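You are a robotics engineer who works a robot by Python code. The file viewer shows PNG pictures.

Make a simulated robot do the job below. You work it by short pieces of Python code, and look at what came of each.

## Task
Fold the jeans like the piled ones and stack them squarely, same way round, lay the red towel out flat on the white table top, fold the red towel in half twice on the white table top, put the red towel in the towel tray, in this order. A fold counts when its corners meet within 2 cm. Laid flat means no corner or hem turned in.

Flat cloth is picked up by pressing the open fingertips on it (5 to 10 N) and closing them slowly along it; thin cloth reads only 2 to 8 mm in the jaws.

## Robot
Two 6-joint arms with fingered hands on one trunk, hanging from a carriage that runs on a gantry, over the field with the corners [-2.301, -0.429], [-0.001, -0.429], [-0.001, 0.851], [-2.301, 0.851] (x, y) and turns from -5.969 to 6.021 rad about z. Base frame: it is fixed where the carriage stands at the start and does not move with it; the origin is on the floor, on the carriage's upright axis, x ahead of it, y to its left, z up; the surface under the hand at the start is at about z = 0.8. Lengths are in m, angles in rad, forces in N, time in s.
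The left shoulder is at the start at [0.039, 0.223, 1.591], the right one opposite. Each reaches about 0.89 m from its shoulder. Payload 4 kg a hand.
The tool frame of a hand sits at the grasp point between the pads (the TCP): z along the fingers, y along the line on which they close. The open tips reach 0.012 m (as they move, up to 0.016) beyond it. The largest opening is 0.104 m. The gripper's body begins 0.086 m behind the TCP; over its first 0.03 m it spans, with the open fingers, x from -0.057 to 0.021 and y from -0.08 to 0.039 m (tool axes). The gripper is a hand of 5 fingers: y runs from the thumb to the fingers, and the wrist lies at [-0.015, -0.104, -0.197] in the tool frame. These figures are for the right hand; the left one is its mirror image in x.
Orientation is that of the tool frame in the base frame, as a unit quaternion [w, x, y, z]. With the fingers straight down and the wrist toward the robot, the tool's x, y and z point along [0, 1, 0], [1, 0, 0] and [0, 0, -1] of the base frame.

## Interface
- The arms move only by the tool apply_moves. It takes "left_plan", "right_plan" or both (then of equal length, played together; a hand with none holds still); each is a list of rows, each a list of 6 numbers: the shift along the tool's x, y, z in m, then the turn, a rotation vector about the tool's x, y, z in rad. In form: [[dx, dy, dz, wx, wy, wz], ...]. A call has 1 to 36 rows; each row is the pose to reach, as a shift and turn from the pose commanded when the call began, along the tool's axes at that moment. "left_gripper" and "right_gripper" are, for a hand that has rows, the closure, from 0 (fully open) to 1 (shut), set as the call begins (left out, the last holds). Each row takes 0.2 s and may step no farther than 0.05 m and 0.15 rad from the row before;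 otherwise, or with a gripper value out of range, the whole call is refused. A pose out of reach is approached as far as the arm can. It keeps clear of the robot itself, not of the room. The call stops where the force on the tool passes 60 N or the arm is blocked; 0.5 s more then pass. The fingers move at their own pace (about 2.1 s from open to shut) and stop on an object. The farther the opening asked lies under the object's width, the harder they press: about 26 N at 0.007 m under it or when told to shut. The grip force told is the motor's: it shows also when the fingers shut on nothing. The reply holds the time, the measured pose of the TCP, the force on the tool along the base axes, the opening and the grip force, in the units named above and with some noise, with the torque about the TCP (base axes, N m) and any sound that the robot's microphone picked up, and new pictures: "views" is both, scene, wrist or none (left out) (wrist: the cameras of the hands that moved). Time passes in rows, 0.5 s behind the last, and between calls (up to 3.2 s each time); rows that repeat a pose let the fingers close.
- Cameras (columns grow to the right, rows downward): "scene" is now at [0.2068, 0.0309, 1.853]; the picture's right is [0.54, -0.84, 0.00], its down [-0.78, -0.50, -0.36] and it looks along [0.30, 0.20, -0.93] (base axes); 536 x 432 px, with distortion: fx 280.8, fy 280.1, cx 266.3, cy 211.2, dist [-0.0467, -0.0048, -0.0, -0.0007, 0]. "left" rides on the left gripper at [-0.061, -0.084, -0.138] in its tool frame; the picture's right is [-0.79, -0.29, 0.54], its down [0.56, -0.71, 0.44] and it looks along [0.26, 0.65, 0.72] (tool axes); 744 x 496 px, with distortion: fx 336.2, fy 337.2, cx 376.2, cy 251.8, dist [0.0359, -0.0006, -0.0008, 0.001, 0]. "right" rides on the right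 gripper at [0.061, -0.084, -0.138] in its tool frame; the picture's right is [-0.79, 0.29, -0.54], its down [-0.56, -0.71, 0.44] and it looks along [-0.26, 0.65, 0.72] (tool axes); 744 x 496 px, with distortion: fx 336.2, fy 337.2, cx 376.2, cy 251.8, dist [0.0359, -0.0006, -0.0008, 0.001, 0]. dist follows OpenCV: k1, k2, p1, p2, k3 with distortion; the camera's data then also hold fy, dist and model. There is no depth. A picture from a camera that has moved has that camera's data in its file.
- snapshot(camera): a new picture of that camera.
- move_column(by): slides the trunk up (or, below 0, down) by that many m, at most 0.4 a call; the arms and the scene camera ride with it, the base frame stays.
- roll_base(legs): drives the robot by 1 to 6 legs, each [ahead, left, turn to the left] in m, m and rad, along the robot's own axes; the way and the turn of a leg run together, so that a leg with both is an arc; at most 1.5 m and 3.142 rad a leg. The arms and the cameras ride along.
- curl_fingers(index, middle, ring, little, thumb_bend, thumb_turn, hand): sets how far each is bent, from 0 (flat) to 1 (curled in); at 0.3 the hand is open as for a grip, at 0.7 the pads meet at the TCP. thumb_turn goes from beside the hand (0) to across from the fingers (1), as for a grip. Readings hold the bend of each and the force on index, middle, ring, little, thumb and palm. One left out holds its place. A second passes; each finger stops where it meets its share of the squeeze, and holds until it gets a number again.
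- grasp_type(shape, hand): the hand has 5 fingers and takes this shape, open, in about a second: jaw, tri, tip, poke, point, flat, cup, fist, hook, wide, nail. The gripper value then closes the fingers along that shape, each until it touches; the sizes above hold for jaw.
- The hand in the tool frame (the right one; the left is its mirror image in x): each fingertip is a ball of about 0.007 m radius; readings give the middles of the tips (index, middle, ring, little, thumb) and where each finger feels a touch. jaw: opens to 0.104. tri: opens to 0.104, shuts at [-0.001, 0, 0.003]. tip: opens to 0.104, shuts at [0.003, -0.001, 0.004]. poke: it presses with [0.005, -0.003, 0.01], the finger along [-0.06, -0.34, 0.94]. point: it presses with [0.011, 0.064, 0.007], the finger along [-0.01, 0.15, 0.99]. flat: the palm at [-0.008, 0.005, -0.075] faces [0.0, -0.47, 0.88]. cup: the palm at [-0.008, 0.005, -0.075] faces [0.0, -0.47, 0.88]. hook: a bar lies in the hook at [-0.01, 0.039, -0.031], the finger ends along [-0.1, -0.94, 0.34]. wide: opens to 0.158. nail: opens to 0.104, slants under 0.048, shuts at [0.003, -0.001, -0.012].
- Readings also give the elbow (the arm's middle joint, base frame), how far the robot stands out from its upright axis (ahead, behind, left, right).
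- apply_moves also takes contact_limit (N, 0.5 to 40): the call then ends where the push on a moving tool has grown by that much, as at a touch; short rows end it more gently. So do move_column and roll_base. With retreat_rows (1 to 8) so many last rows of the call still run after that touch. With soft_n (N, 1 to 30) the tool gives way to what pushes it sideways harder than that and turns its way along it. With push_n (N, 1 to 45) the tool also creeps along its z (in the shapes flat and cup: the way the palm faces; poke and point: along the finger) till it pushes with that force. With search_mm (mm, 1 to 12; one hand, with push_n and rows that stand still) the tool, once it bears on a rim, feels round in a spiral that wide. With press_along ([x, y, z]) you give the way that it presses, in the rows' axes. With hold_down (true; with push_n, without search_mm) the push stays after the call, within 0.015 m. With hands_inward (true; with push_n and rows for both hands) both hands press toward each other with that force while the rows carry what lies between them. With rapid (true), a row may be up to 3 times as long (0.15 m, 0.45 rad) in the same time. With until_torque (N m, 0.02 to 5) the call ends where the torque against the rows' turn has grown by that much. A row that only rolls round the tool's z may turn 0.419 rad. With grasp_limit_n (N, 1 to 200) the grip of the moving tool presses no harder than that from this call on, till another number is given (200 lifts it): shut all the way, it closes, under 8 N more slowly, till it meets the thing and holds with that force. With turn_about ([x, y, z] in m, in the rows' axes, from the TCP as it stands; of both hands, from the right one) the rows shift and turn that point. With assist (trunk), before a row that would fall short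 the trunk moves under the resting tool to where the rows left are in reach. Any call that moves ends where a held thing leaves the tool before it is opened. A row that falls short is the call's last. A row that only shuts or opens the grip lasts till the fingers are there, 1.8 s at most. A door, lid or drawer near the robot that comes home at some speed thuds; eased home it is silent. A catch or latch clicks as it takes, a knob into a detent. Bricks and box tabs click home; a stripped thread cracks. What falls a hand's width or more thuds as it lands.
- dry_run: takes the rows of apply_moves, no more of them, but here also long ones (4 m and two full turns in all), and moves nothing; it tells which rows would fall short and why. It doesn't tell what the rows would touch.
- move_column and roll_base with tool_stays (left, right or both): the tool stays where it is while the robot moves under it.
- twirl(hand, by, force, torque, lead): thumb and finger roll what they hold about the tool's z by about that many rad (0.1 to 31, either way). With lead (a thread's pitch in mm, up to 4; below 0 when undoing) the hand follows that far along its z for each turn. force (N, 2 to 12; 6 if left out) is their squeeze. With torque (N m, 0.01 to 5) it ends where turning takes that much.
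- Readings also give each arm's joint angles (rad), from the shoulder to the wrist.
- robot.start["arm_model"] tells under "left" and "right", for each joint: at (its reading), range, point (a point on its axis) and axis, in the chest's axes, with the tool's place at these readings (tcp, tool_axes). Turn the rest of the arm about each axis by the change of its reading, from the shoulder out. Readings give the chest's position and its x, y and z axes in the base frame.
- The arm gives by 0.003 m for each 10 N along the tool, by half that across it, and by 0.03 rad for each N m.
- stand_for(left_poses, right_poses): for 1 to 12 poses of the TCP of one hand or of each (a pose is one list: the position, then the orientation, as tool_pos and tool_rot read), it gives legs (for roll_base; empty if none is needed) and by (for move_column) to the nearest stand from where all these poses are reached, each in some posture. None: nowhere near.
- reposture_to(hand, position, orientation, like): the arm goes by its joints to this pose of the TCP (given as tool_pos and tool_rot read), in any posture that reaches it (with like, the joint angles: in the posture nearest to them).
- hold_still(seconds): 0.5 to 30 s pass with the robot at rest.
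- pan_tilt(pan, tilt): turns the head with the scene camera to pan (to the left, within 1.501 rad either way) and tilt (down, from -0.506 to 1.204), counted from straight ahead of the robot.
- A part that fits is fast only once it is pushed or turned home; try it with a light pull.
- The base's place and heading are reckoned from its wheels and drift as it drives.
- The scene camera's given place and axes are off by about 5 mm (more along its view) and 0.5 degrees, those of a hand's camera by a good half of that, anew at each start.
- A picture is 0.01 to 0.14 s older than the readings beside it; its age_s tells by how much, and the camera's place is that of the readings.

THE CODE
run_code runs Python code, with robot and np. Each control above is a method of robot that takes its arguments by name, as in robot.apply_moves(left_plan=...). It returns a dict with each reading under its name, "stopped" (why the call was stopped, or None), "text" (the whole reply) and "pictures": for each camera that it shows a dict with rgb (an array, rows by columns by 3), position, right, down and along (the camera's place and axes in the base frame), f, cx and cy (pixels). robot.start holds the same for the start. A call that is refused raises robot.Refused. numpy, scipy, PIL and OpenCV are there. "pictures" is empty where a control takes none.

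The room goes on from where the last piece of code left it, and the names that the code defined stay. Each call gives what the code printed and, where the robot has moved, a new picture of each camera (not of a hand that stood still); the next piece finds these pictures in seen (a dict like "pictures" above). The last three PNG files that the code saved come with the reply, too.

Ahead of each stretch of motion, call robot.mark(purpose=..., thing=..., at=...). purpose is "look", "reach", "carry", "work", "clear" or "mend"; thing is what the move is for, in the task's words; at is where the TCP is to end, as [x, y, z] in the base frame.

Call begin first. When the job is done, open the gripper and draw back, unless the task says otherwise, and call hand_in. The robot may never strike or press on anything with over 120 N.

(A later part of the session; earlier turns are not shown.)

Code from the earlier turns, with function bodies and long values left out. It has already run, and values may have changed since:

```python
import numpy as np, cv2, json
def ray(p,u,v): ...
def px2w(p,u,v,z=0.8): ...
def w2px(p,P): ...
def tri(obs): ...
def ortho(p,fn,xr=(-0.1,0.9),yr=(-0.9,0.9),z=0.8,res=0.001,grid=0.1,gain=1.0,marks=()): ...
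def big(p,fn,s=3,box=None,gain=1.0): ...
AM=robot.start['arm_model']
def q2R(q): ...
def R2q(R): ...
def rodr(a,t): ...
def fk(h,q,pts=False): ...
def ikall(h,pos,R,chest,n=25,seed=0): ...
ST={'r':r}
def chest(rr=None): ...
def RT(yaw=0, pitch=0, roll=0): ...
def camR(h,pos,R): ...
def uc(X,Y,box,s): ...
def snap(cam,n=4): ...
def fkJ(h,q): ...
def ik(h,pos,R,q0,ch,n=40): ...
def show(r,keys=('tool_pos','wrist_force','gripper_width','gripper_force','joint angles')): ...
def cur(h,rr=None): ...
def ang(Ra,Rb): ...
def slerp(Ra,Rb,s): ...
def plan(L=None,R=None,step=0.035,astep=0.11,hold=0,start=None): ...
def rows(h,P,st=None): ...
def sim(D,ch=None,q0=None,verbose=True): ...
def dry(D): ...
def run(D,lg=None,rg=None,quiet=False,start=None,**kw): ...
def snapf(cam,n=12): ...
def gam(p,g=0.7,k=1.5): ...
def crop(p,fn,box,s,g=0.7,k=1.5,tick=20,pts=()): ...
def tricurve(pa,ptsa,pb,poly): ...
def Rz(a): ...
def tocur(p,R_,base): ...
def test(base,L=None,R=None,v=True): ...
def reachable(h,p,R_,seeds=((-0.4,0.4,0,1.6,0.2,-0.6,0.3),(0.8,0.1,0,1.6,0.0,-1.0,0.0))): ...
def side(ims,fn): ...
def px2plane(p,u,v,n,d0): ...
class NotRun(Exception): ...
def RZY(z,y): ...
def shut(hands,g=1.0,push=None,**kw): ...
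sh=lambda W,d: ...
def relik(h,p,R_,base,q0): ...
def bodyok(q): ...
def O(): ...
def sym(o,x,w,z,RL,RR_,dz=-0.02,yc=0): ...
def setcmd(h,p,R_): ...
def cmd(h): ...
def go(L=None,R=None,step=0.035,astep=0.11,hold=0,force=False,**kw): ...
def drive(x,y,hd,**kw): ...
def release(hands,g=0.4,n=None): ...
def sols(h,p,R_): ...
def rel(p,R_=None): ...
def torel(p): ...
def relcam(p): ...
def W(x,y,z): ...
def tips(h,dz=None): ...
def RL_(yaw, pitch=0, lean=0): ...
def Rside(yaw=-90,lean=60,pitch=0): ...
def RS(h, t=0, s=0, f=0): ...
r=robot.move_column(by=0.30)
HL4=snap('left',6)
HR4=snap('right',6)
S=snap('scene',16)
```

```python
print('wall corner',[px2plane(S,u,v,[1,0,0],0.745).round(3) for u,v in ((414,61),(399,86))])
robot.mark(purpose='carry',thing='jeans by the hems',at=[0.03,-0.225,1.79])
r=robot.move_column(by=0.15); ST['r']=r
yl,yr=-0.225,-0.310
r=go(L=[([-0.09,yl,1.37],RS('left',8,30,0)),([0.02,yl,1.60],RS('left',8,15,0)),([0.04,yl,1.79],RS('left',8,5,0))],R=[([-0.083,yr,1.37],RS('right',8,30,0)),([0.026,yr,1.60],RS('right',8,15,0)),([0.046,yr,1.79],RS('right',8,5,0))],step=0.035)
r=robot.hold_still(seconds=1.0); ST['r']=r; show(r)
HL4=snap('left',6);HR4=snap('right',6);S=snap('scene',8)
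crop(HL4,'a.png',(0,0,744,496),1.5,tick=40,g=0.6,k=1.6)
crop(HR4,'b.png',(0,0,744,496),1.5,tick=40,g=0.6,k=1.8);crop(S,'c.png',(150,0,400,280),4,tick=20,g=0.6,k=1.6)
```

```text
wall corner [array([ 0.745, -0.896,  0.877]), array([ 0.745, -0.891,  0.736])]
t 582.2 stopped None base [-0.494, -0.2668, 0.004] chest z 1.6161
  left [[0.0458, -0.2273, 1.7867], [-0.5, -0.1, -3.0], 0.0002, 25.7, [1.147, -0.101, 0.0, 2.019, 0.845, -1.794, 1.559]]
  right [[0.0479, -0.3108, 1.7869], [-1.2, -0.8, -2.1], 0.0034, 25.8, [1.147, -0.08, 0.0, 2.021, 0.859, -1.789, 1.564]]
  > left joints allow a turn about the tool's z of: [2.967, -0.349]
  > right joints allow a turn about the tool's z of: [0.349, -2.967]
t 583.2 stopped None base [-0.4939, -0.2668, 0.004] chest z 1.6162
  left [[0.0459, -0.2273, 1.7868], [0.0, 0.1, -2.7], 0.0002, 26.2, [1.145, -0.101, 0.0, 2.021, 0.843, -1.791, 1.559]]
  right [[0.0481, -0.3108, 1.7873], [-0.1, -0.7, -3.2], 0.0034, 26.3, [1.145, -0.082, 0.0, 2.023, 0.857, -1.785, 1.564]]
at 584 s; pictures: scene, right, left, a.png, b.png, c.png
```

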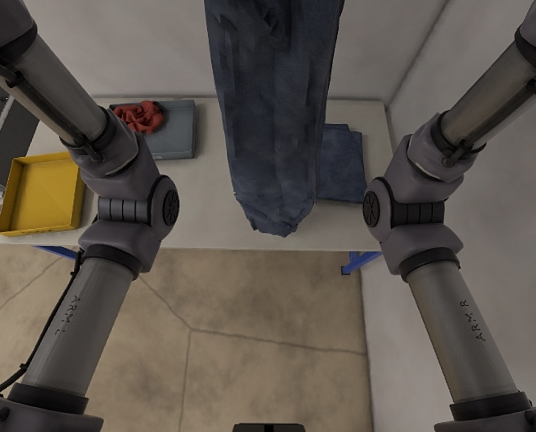

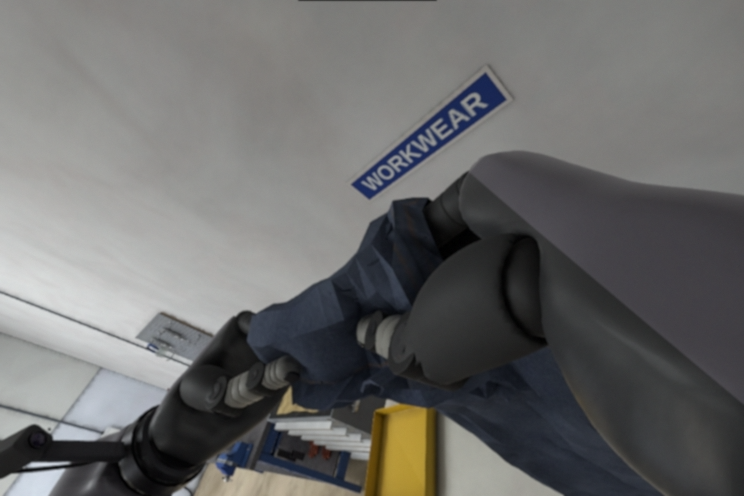

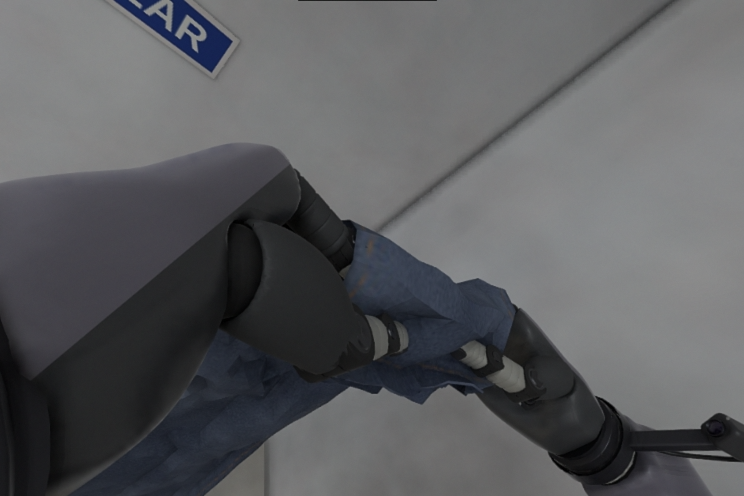

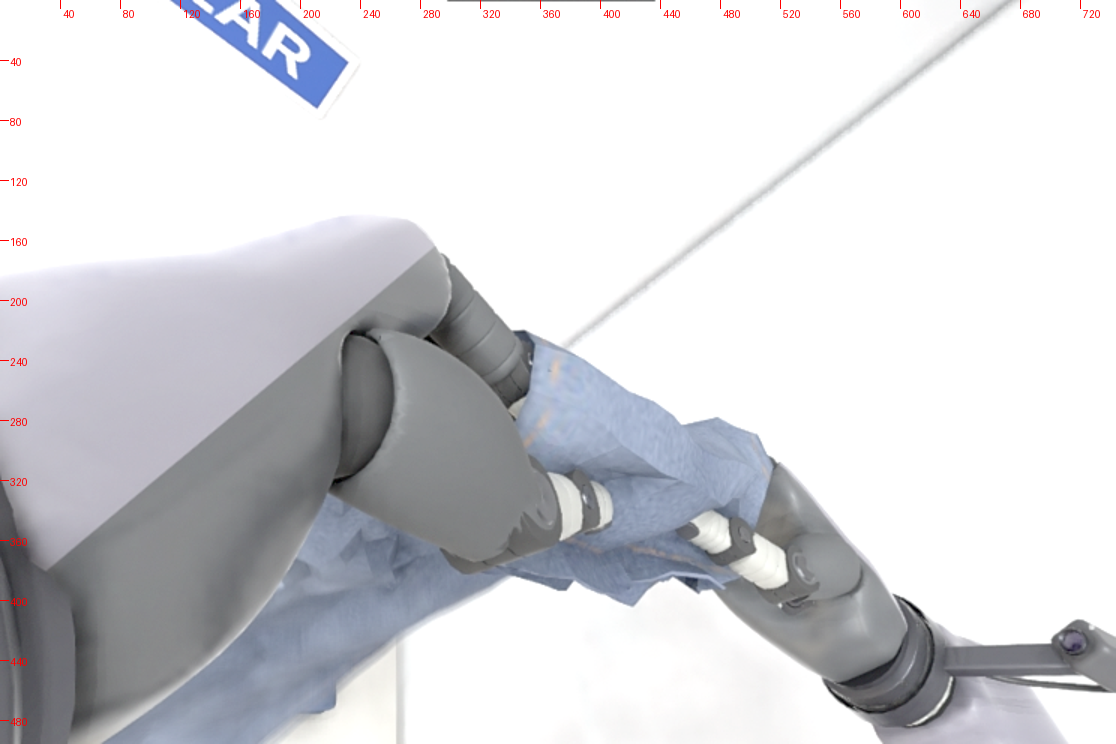

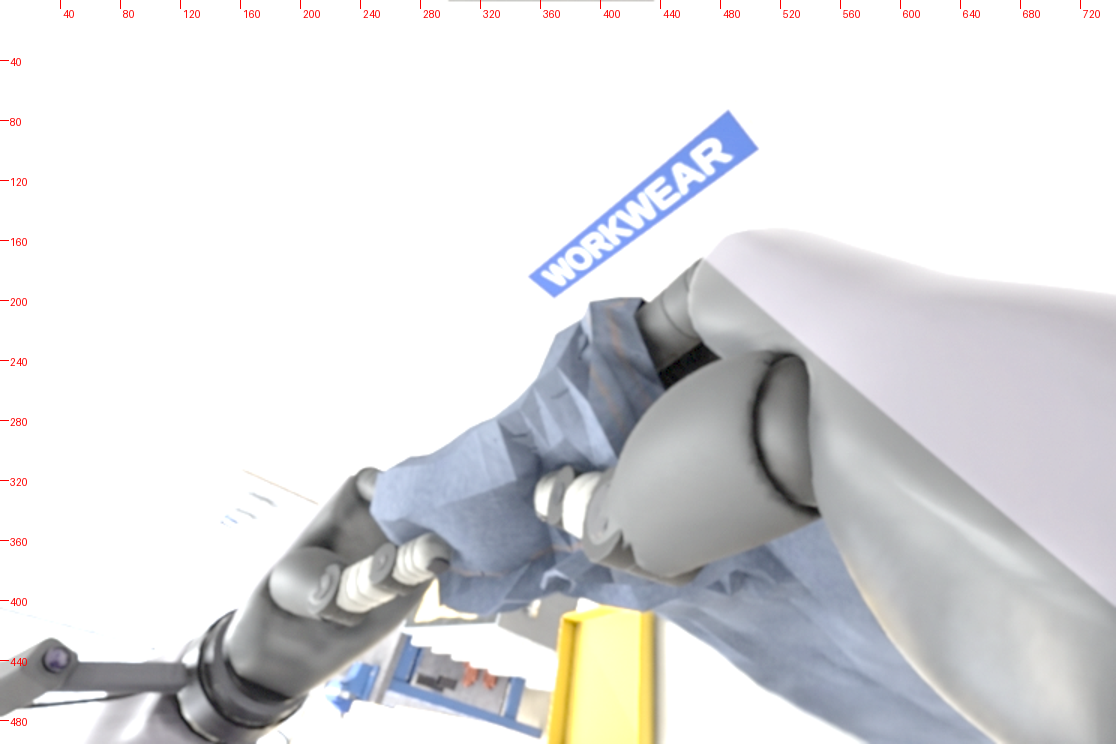

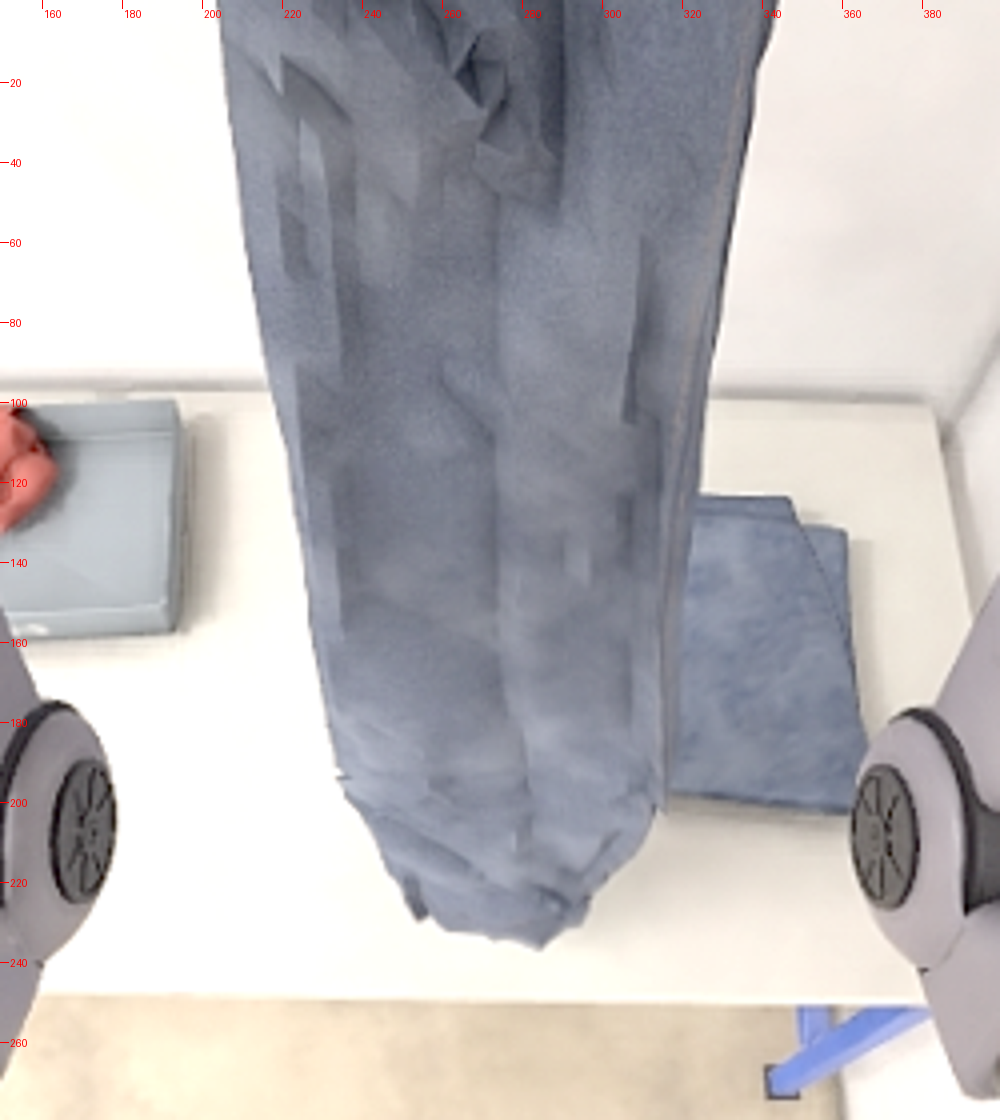

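```python
robot.mark(purpose='carry',thing='jeans to the pile',at=[-0.1,-0.49,1.45])
r=drive(-0.65,-0.425,np.radians(-9)); show(r)
def hold2(x,y,z,sl,sr=None,tl=12,tr=32,gap=0.085,yaw=-3.6,fr=8):
    Rr=Rz(np.radians(yaw)); d=Rr@np.array([-0.002,gap/2,0]); c=np.array([x,y,z])
    return (c+d,Rr@RS('left',tl,sl,0)),(c-d,Rr@RS('right',tr,sl if sr is None else sr,fr))
P=[hold2(-0.11,-0.52,1.62,12,tr=14,fr=2),hold2(-0.11,-0.53,1.44,25,20,tr=26,fr=5)]
r=go(L=[p[0] for p in P],R=[p[1] for p in P],step=0.03)
r=robot.hold_still(seconds=1.0); ST['r']=r
S=snap('scene',8)
crop(S,'c.png',(130,0,410,300),3.6,tick=20,g=0.6,k=1.6)
```

```text
t 585.8 stopped None base [-0.6478, -0.4267, -0.16] chest z 1.6158
  left [[-0.11, -0.4728, 1.7878], [-0.3, 0.5, -0.9], 0.0002, 25.8, [1.145, -0.101, 0.0, 2.021, 0.843, -1.791, 1.56]]
  right [[-0.1218, -0.5543, 1.7868], [-0.5, -0.6, -4.8], 0.0033, 25.8, [1.145, -0.082, 0.0, 2.023, 0.855, -1.787, 1.564]]
 sim left n 12 maxdq 0.07 end [ 0.39 -0.26  0.    2.1   0.6  -1.64  1.21] min|q5| 1.64 bad []
 sim right n 12 maxdq 0.06 end [ 0.54 -0.08  0.    1.99  0.74 -1.78  1.05] min|q5| 1.76 bad []
Traceback (most recent call last):
  File "code148", line 8, in <module>
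    r=go(L=[p[0] for p in P],R=[p[1] for p in P],step=0.03)
  File "code79", line 15, in go
    sim(D); raise NotRun(d.split('\n')[0][:500])
            ^^^^^^^^^^^^^^^^^^^^^^^^^^^^^^^^^^^^
NotRun: left hand would fall short: row 11, 12 (row 11: the arm would meet the robot's body; short by 0.03 m and 0.035 rad; another posture of the arm reaches the last pose; with assist the robot looks for a place from which the rows are in reach)
at 586 s; pictures: scene, right, left
```

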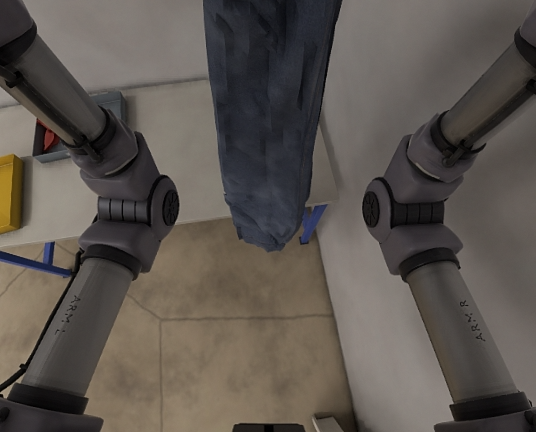

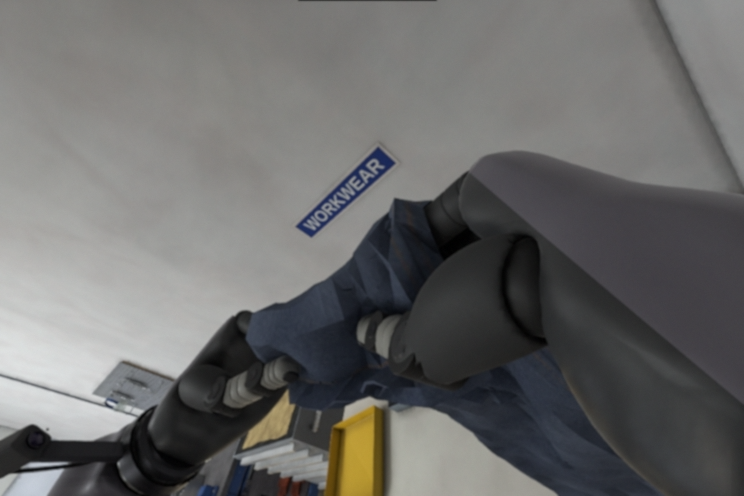

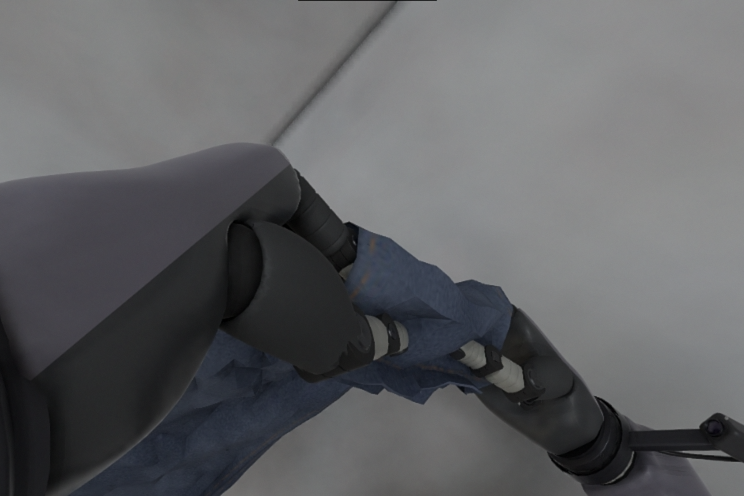

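```python
def hold2(x,y,z,sl,sr=None,tl=6,tr=26,gap=0.085,yaw=-3.6,fr=5,fl=-7):
    Rr=Rz(np.radians(yaw)); d=Rr@np.array([-0.002,gap/2,0]); c=np.array([x,y,z])
    return (c+d,Rr@RS('left',tl,sl,fl)),(c-d,Rr@RS('right',tr,sl if sr is None else sr,fr))
def T2(base,P): return test(base,[p[0] for p in P],[p[1] for p in P])
print(T2((-0.6478,-0.4267,-0.16,1.6158),[hold2(-0.11,-0.52,1.62,12,tr=14,fr=2),hold2(-0.10,-0.53,1.44,22,20)]))
hd_=np.radians(-11)
print(T2((-0.02,-0.429,hd_,1.6158),[hold2(0.53,-0.555,1.44,22,20),hold2(0.64,-0.572,1.17,35,35,tr=30)]))
print(T2((-0.02,-0.429,hd_,1.42),[hold2(0.53,-0.565,1.02,45,45,tr=30),hold2(0.37,-0.555,0.88,55,55,tl=12,tr=32)]))
```

```text
sim left n 7 maxdq 0.13 end [ 0.38 -0.14  0.    2.03  0.83 -1.5   1.18] min|q5| 1.50 bad []
 sim right n 7 maxdq 0.11 end [ 0.56 -0.09  0.    1.94  0.73 -1.77  1.04] min|q5| 1.76 bad []
   every row is in reach
True
 sim left n 13 maxdq 0.52 end [ 0.78 -0.03  0.    0.56  1.18 -0.98  0.46] min|q5| 0.98 bad []
 sim right n 13 maxdq 0.72 end [ 1.15 -0.04  0.    0.03  0.87 -1.03  0.26] min|q5| 1.03 bad [(12, 0.025)]
   right hand would fall short: row 13 (row 13: the arm is stretched; short by 0.03 m and 0.035 rad; the last pose is in reach with the trunk moved by -0.1 m; with assist the robot looks for a place from which the rows are in reach)
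False
 sim left n 16 maxdq 0.13 end [-0.04 -0.19  0.    1.55  0.75 -1.31  0.91] min|q5| 1.31 bad []
 sim right n 16 maxdq 0.16 end [ 0.17 -0.01  0.    1.42  0.74 -1.61  0.75] min|q5| 1.61 bad []
   every row is in reach
True
at 589 s; pictures: scene
```

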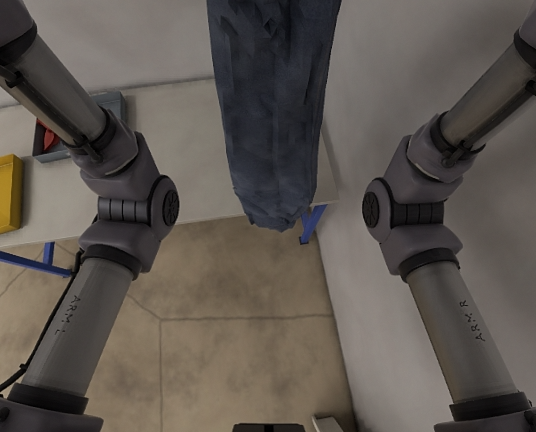

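```python
P=[hold2(-0.11,-0.52,1.62,12,tr=14,fr=2),hold2(-0.10,-0.53,1.44,22,20)]
r=go(L=[p[0] for p in P],R=[p[1] for p in P],step=0.03,quiet=True)
r=drive(-0.27,-0.427,np.radians(-11)); show(r)
S=snap('scene',8)
crop(S,'c.png',(130,0,410,380),3,tick=20,g=0.6,k=1.6)
ortho(gam(S,0.6,1.5),'b.png',(-0.2,0.76),(-0.9,-0.3),z=0.815,res=0.0009,grid=0.05)
```

```text
t 597.9 stopped None base [-0.2723, -0.4205, -0.19] chest z 1.6161
  left [[0.2727, -0.5062, 1.4349], [-1.1, 0.6, -3.0], 0.0002, 26.1, [0.384, -0.152, 0.0, 2.016, 0.819, -1.511, 1.185]]
  right [[0.2639, -0.5907, 1.4368], [-1.2, 0.4, -3.1], 0.0033, 25.9, [0.555, -0.084, 0.0, 1.953, 0.74, -1.777, 1.051]]
at 598 s; pictures: scene, right, left, c.png, b.png
```

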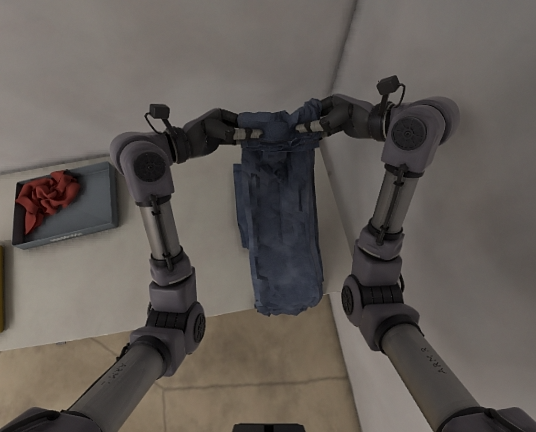

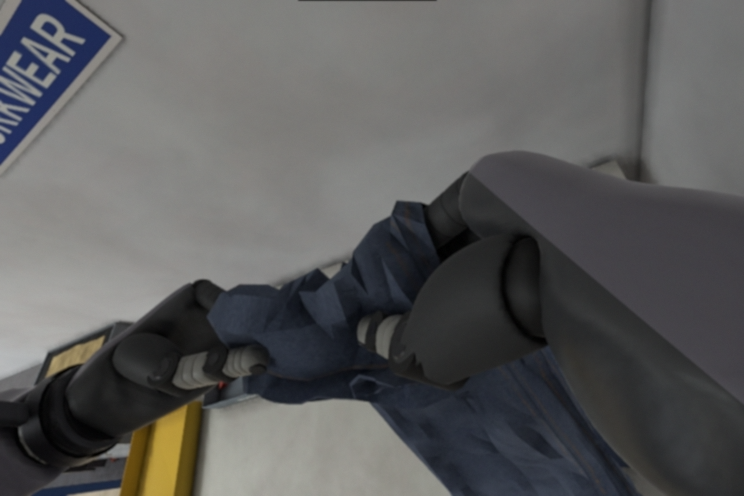

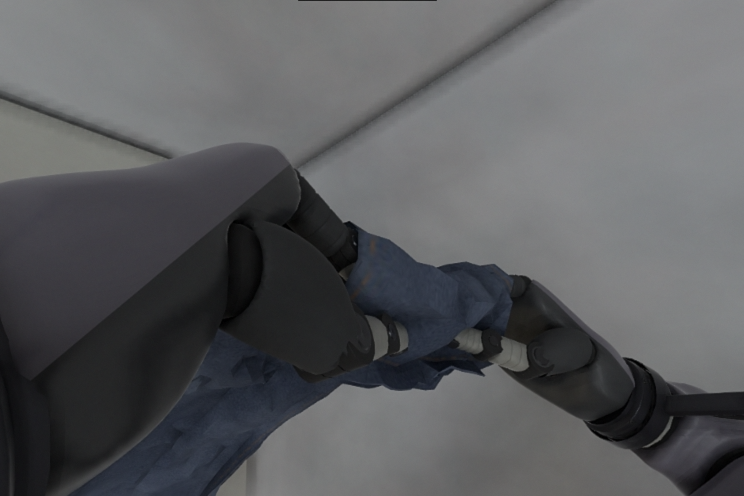

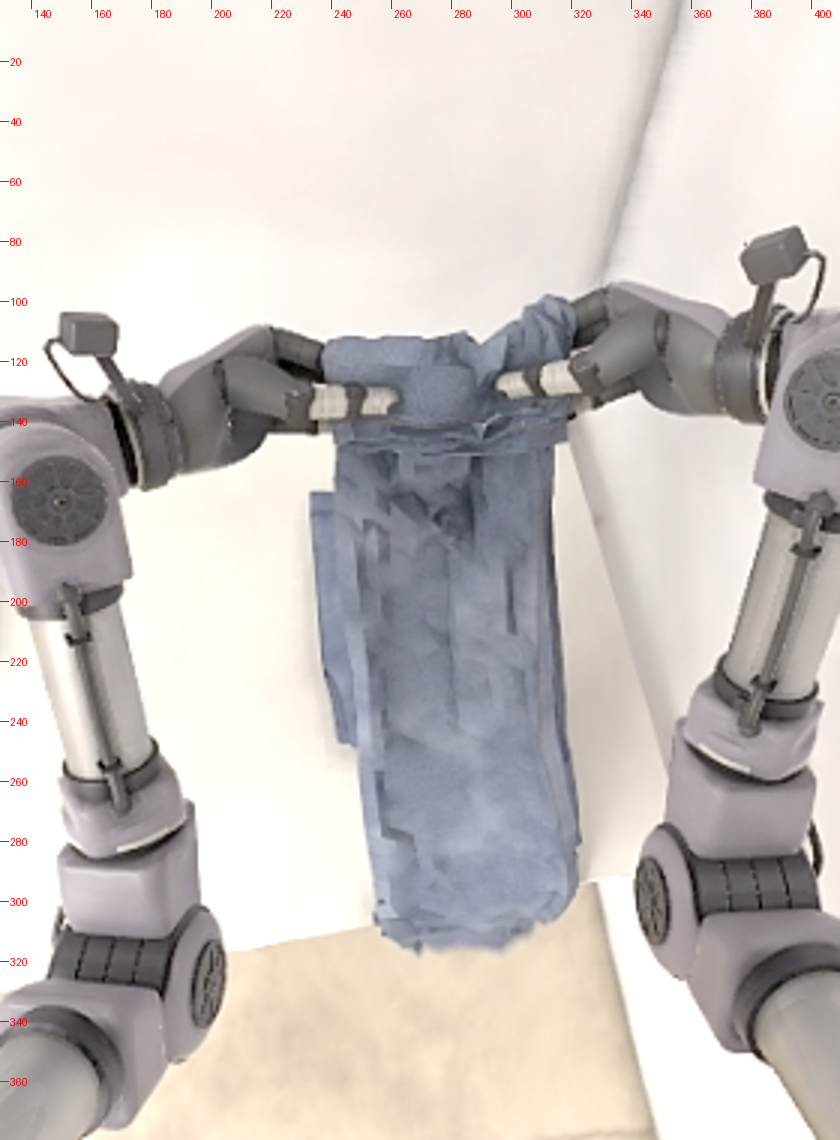

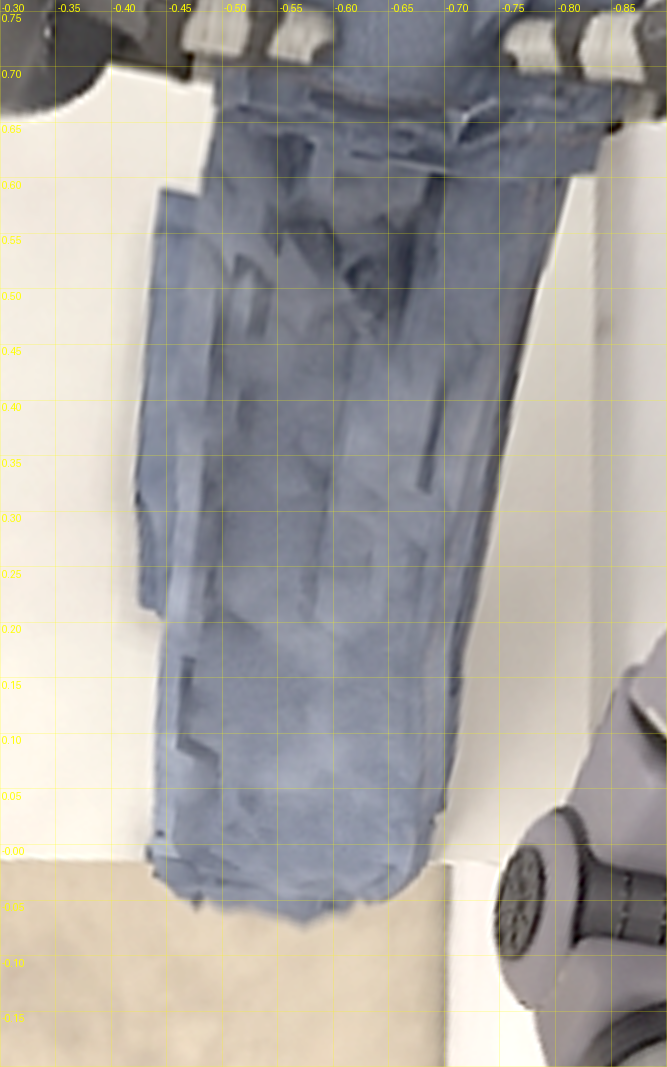

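```python
r=drive(-0.06,-0.415,np.radians(-9)); show(r)
S=snap('scene',8)
crop(S,'c.png',(130,60,410,420),3,tick=20,g=0.6,k=1.6)
ortho(gam(S,0.6,1.5),'b.png',(-0.2,0.76),(-0.9,-0.3),z=0.825,res=0.0009,grid=0.05)
```

```text
t 603.2 stopped None base [-0.0616, -0.4144, -0.159] chest z 1.6155
  left [[0.4847, -0.4819, 1.4355], [-0.1, 0.5, -3.3], 0.0002, 26.1, [0.384, -0.152, 0.0, 2.016, 0.819, -1.511, 1.183]]
  right [[0.4819, -0.5649, 1.4363], [0.9, 0.7, -1.9], 0.0033, 26.0, [0.553, -0.084, 0.0, 1.951, 0.742, -1.777, 1.054]]
at 603 s; pictures: scene, right, left, c.png, b.png
```

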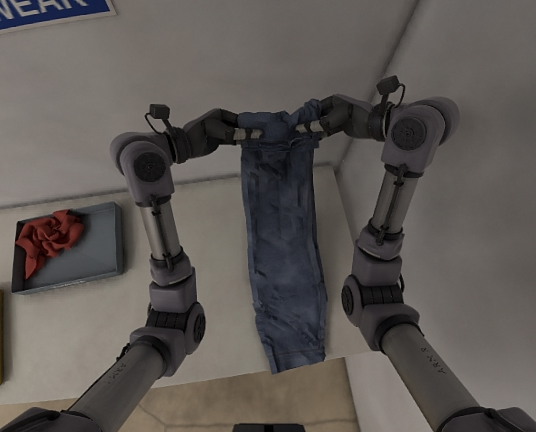

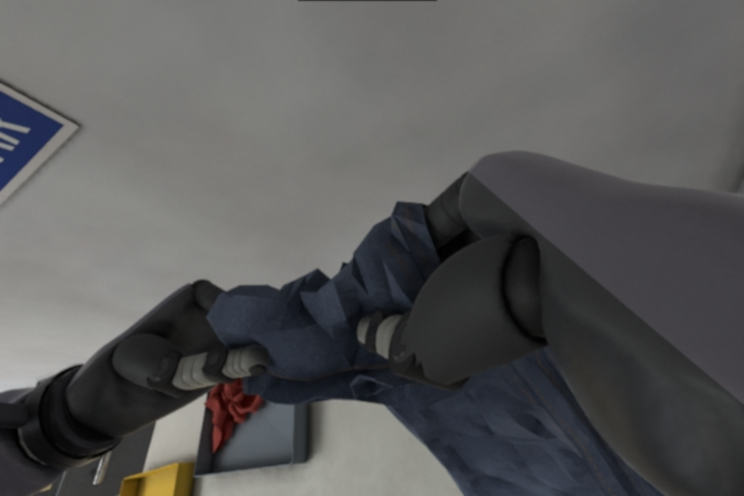

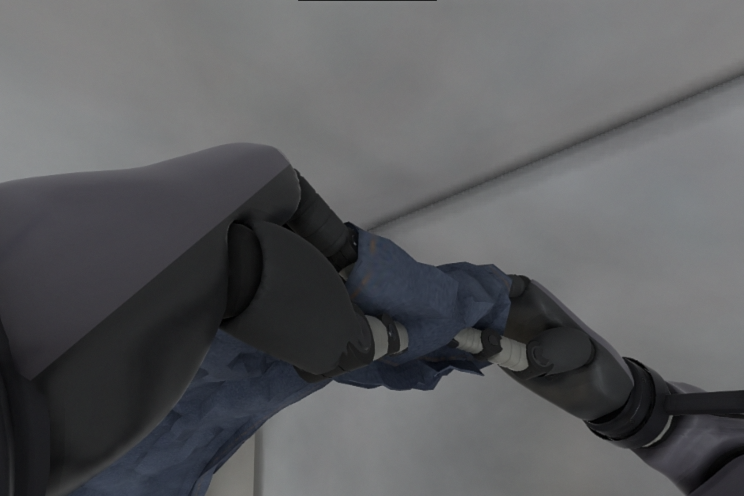

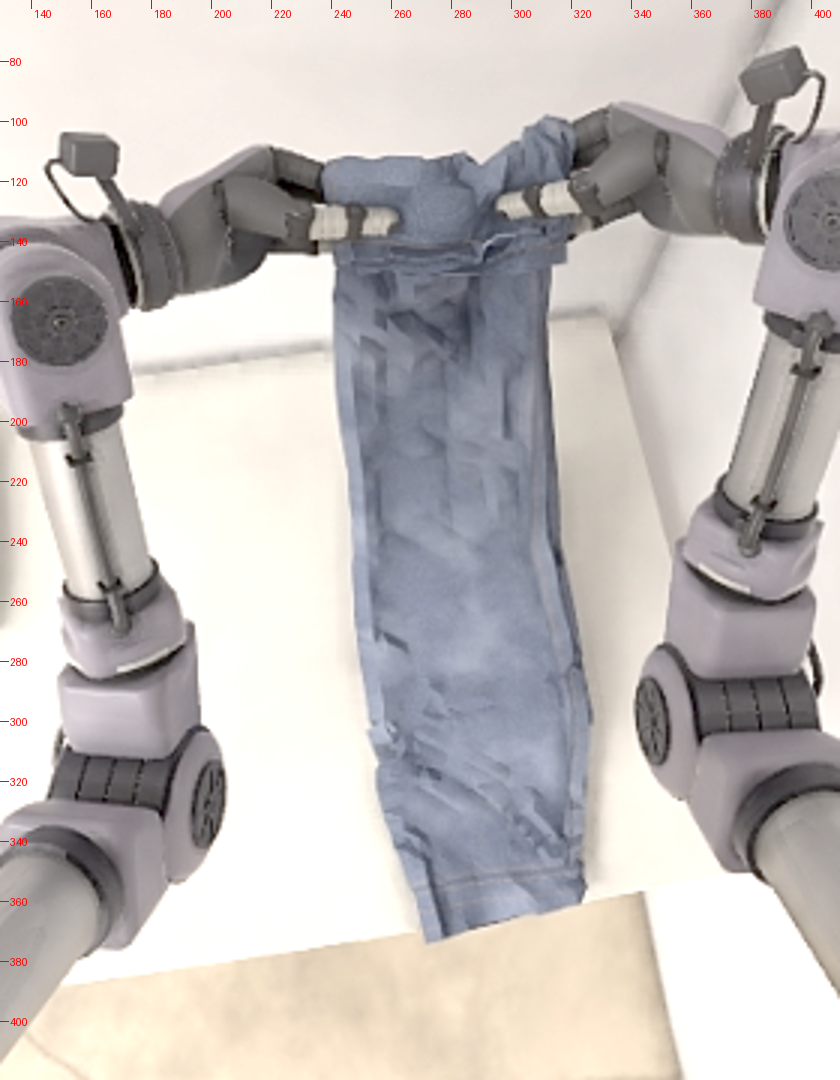

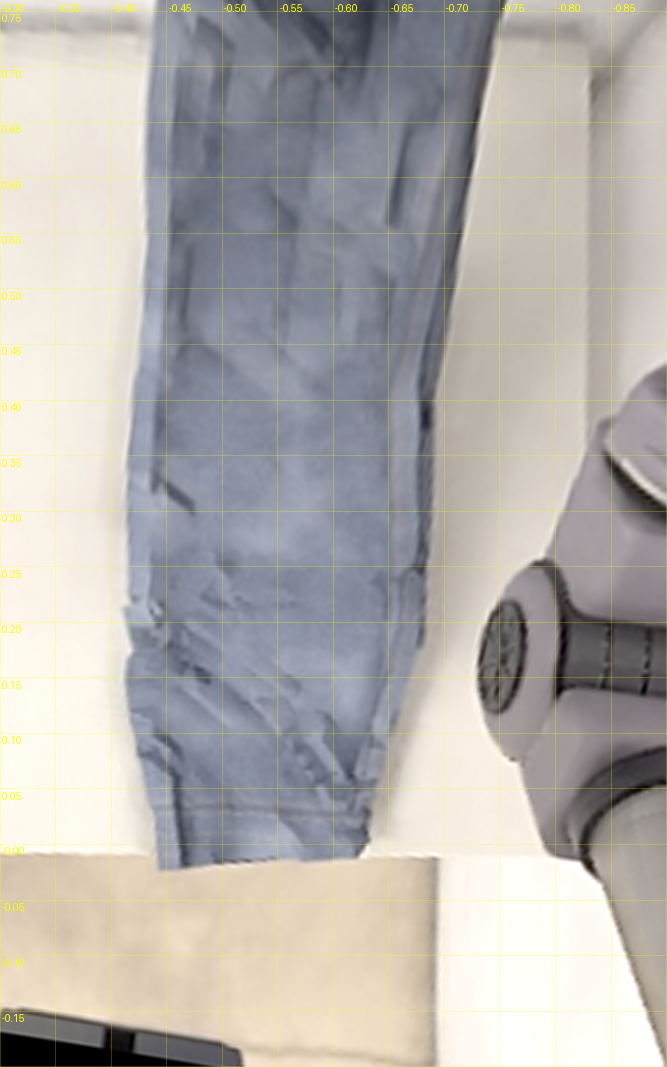

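```python
show(ST['r'])
ps=snap('scene'); pl=snap('left'); pr=snap('right')
crop(ps,'a.png',(0,0,536,432),2,tick=40)
side([crop(pl,None,(0,0,744,496),1,tick=50),crop(pr,None,(0,0,744,496),1,tick=50)],'b.png')
```

```text
t 603.2 stopped None base [-0.0616, -0.4144, -0.159] chest z 1.6155
  left [[0.4847, -0.4819, 1.4355], [-0.1, 0.5, -3.3], 0.0002, 26.1, [0.384, -0.152, 0.0, 2.016, 0.819, -1.511, 1.183]]
  right [[0.4819, -0.5649, 1.4363], [0.9, 0.7, -1.9], 0.0033, 26.0, [0.553, -0.084, 0.0, 1.951, 0.742, -1.777, 1.054]]
at 605 s; pictures: a.png, b.png
```

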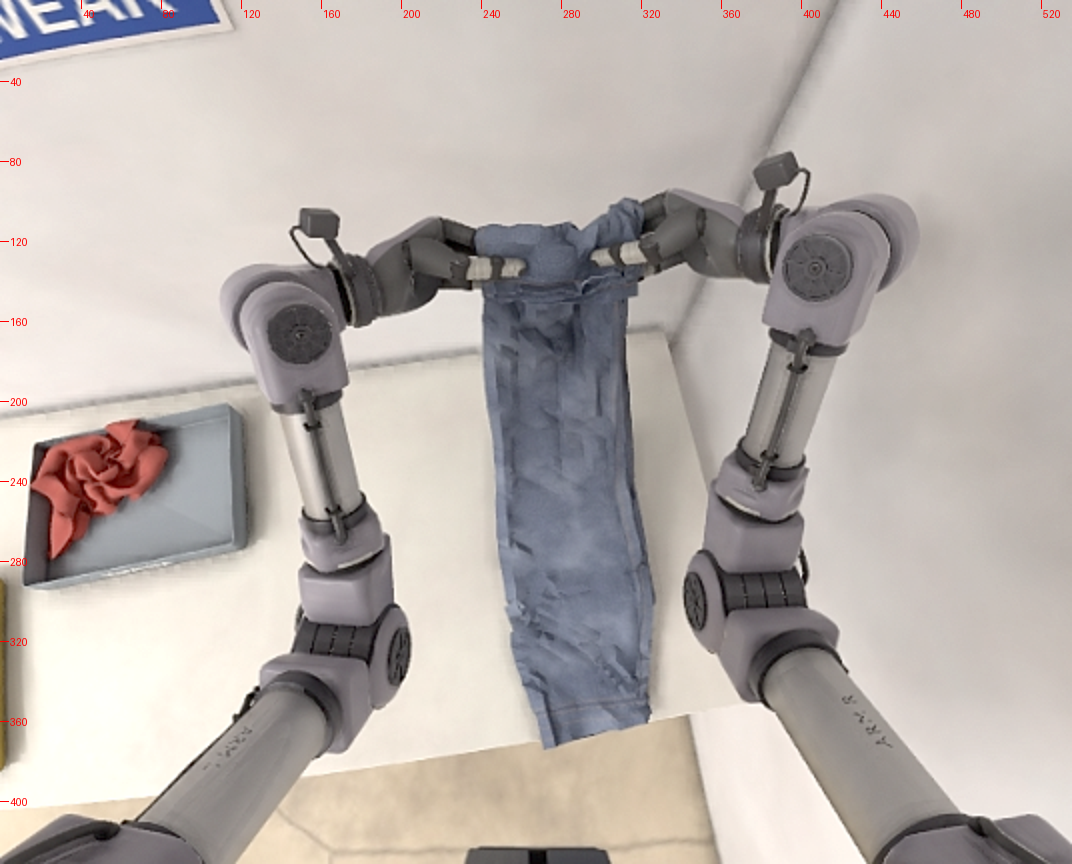

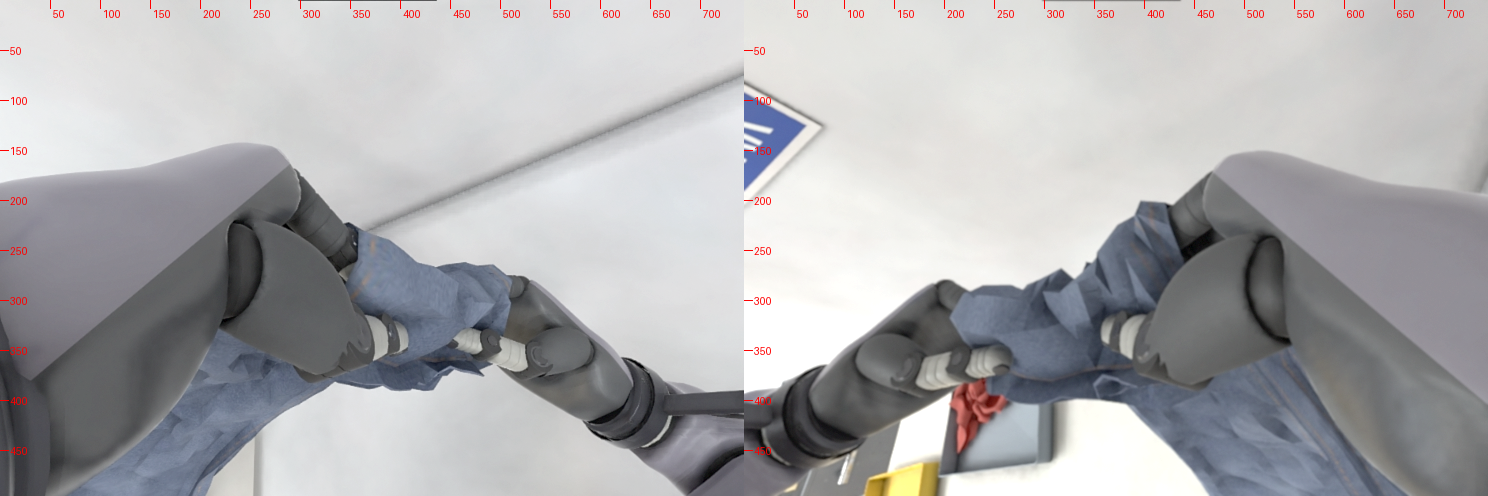

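```python
B=(-0.02,-0.429,np.radians(-11))
W=[hold2(0.525,-0.553,1.32,22,20),hold2(0.62,-0.565,1.16,30,30,tr=28),hold2(0.62,-0.57,1.06,38,38,tr=30),hold2(0.53,-0.565,1.00,45,45,tr=30),hold2(0.385,-0.555,0.92,55,55,tl=12,tr=32)]
for cz in (1.50,1.46,1.42):
    print(cz, test((*B,cz),[w[0] for w in W],[w[1] for w in W]))
```

```text
sim left n 12 maxdq 0.23 end [ 0.05 -0.15  0.    1.32  0.82 -1.21  0.82] min|q5| 1.08 bad []
 sim right n 12 maxdq 0.73 end [ 1.35  0.03  0.    0.03  0.99 -1.08 -0.15] min|q5| 1.01 bad [(5, 0.002), (7, 0.178), (8, 0.349), (9, 0.413), (10, 0.448), (11, 0.47)]
   every row is in reach
1.5 False
 sim left n 13 maxdq 0.19 end [ 0.   -0.17  0.    1.5   0.76 -1.31  0.92] min|q5| 1.15 bad []
 sim right n 13 maxdq 0.32 end [ 0.21 -0.01  0.    1.36  0.73 -1.6   0.74] min|q5| 1.33 bad []
   every row is in reach
1.46 True
 sim left n 13 maxdq 0.18 end [-0.02 -0.2   0.    1.65  0.72 -1.4   1.  ] min|q5| 1.24 bad []
 sim right n 13 maxdq 0.22 end [ 0.19 -0.02  0.    1.52  0.74 -1.7   0.83] min|q5| 1.48 bad []
   left hand would fall short: row 13 (row 13: the arm would meet the robot's body; short by 0.009 m and 0.017 rad; another posture of the arm reaches the last pose; with assist the robot looks for a place from which the rows are in reach)
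1.42 False
at 605 s; pictures: scene
```

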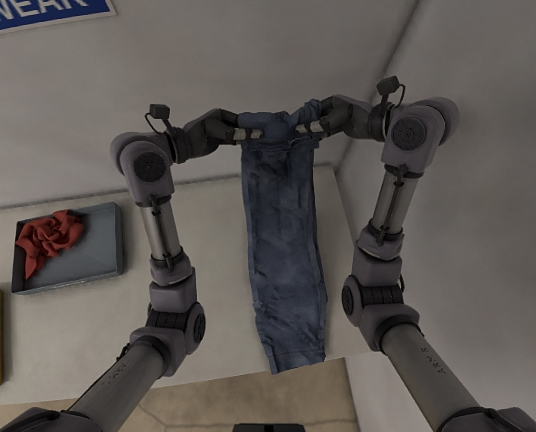

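```python
robot.mark(purpose='work',thing='jeans',at=[0.52,-0.555,1.28])
r=robot.move_column(by=-0.155); ST['r']=r
r=drive(-0.02,-0.429,np.radians(-11)); show(r)
ps=snap('scene'); pl=snap('left'); pr=snap('right')
crop(ps,'a.png',(130,60,430,432),2.6,tick=20)
side([crop(pl,None,(0,0,744,496),1,tick=50),crop(pr,None,(0,0,744,496),1,tick=50)],'b.png')
ortho(gam(ps,0.6,1.5),'c.png',(-0.1,0.75),(-0.9,-0.2),0.83,0.001,0.05)
```

```text
t 608.2 stopped None base [-0.0172, -0.427, -0.197] chest z 1.4625
  left [[0.5256, -0.5075, 1.2811], [0.2, 1.0, -1.2], 0.0002, 25.2, [0.382, -0.15, 0.0, 2.014, 0.82, -1.508, 1.18]]
  right [[0.5171, -0.5913, 1.2816], [-0.1, -0.5, -2.1], 0.0033, 26.1, [0.552, -0.084, 0.0, 1.95, 0.742, -1.773, 1.054]]
at 609 s; pictures: scene, right, left, a.png, b.png, c.png
```

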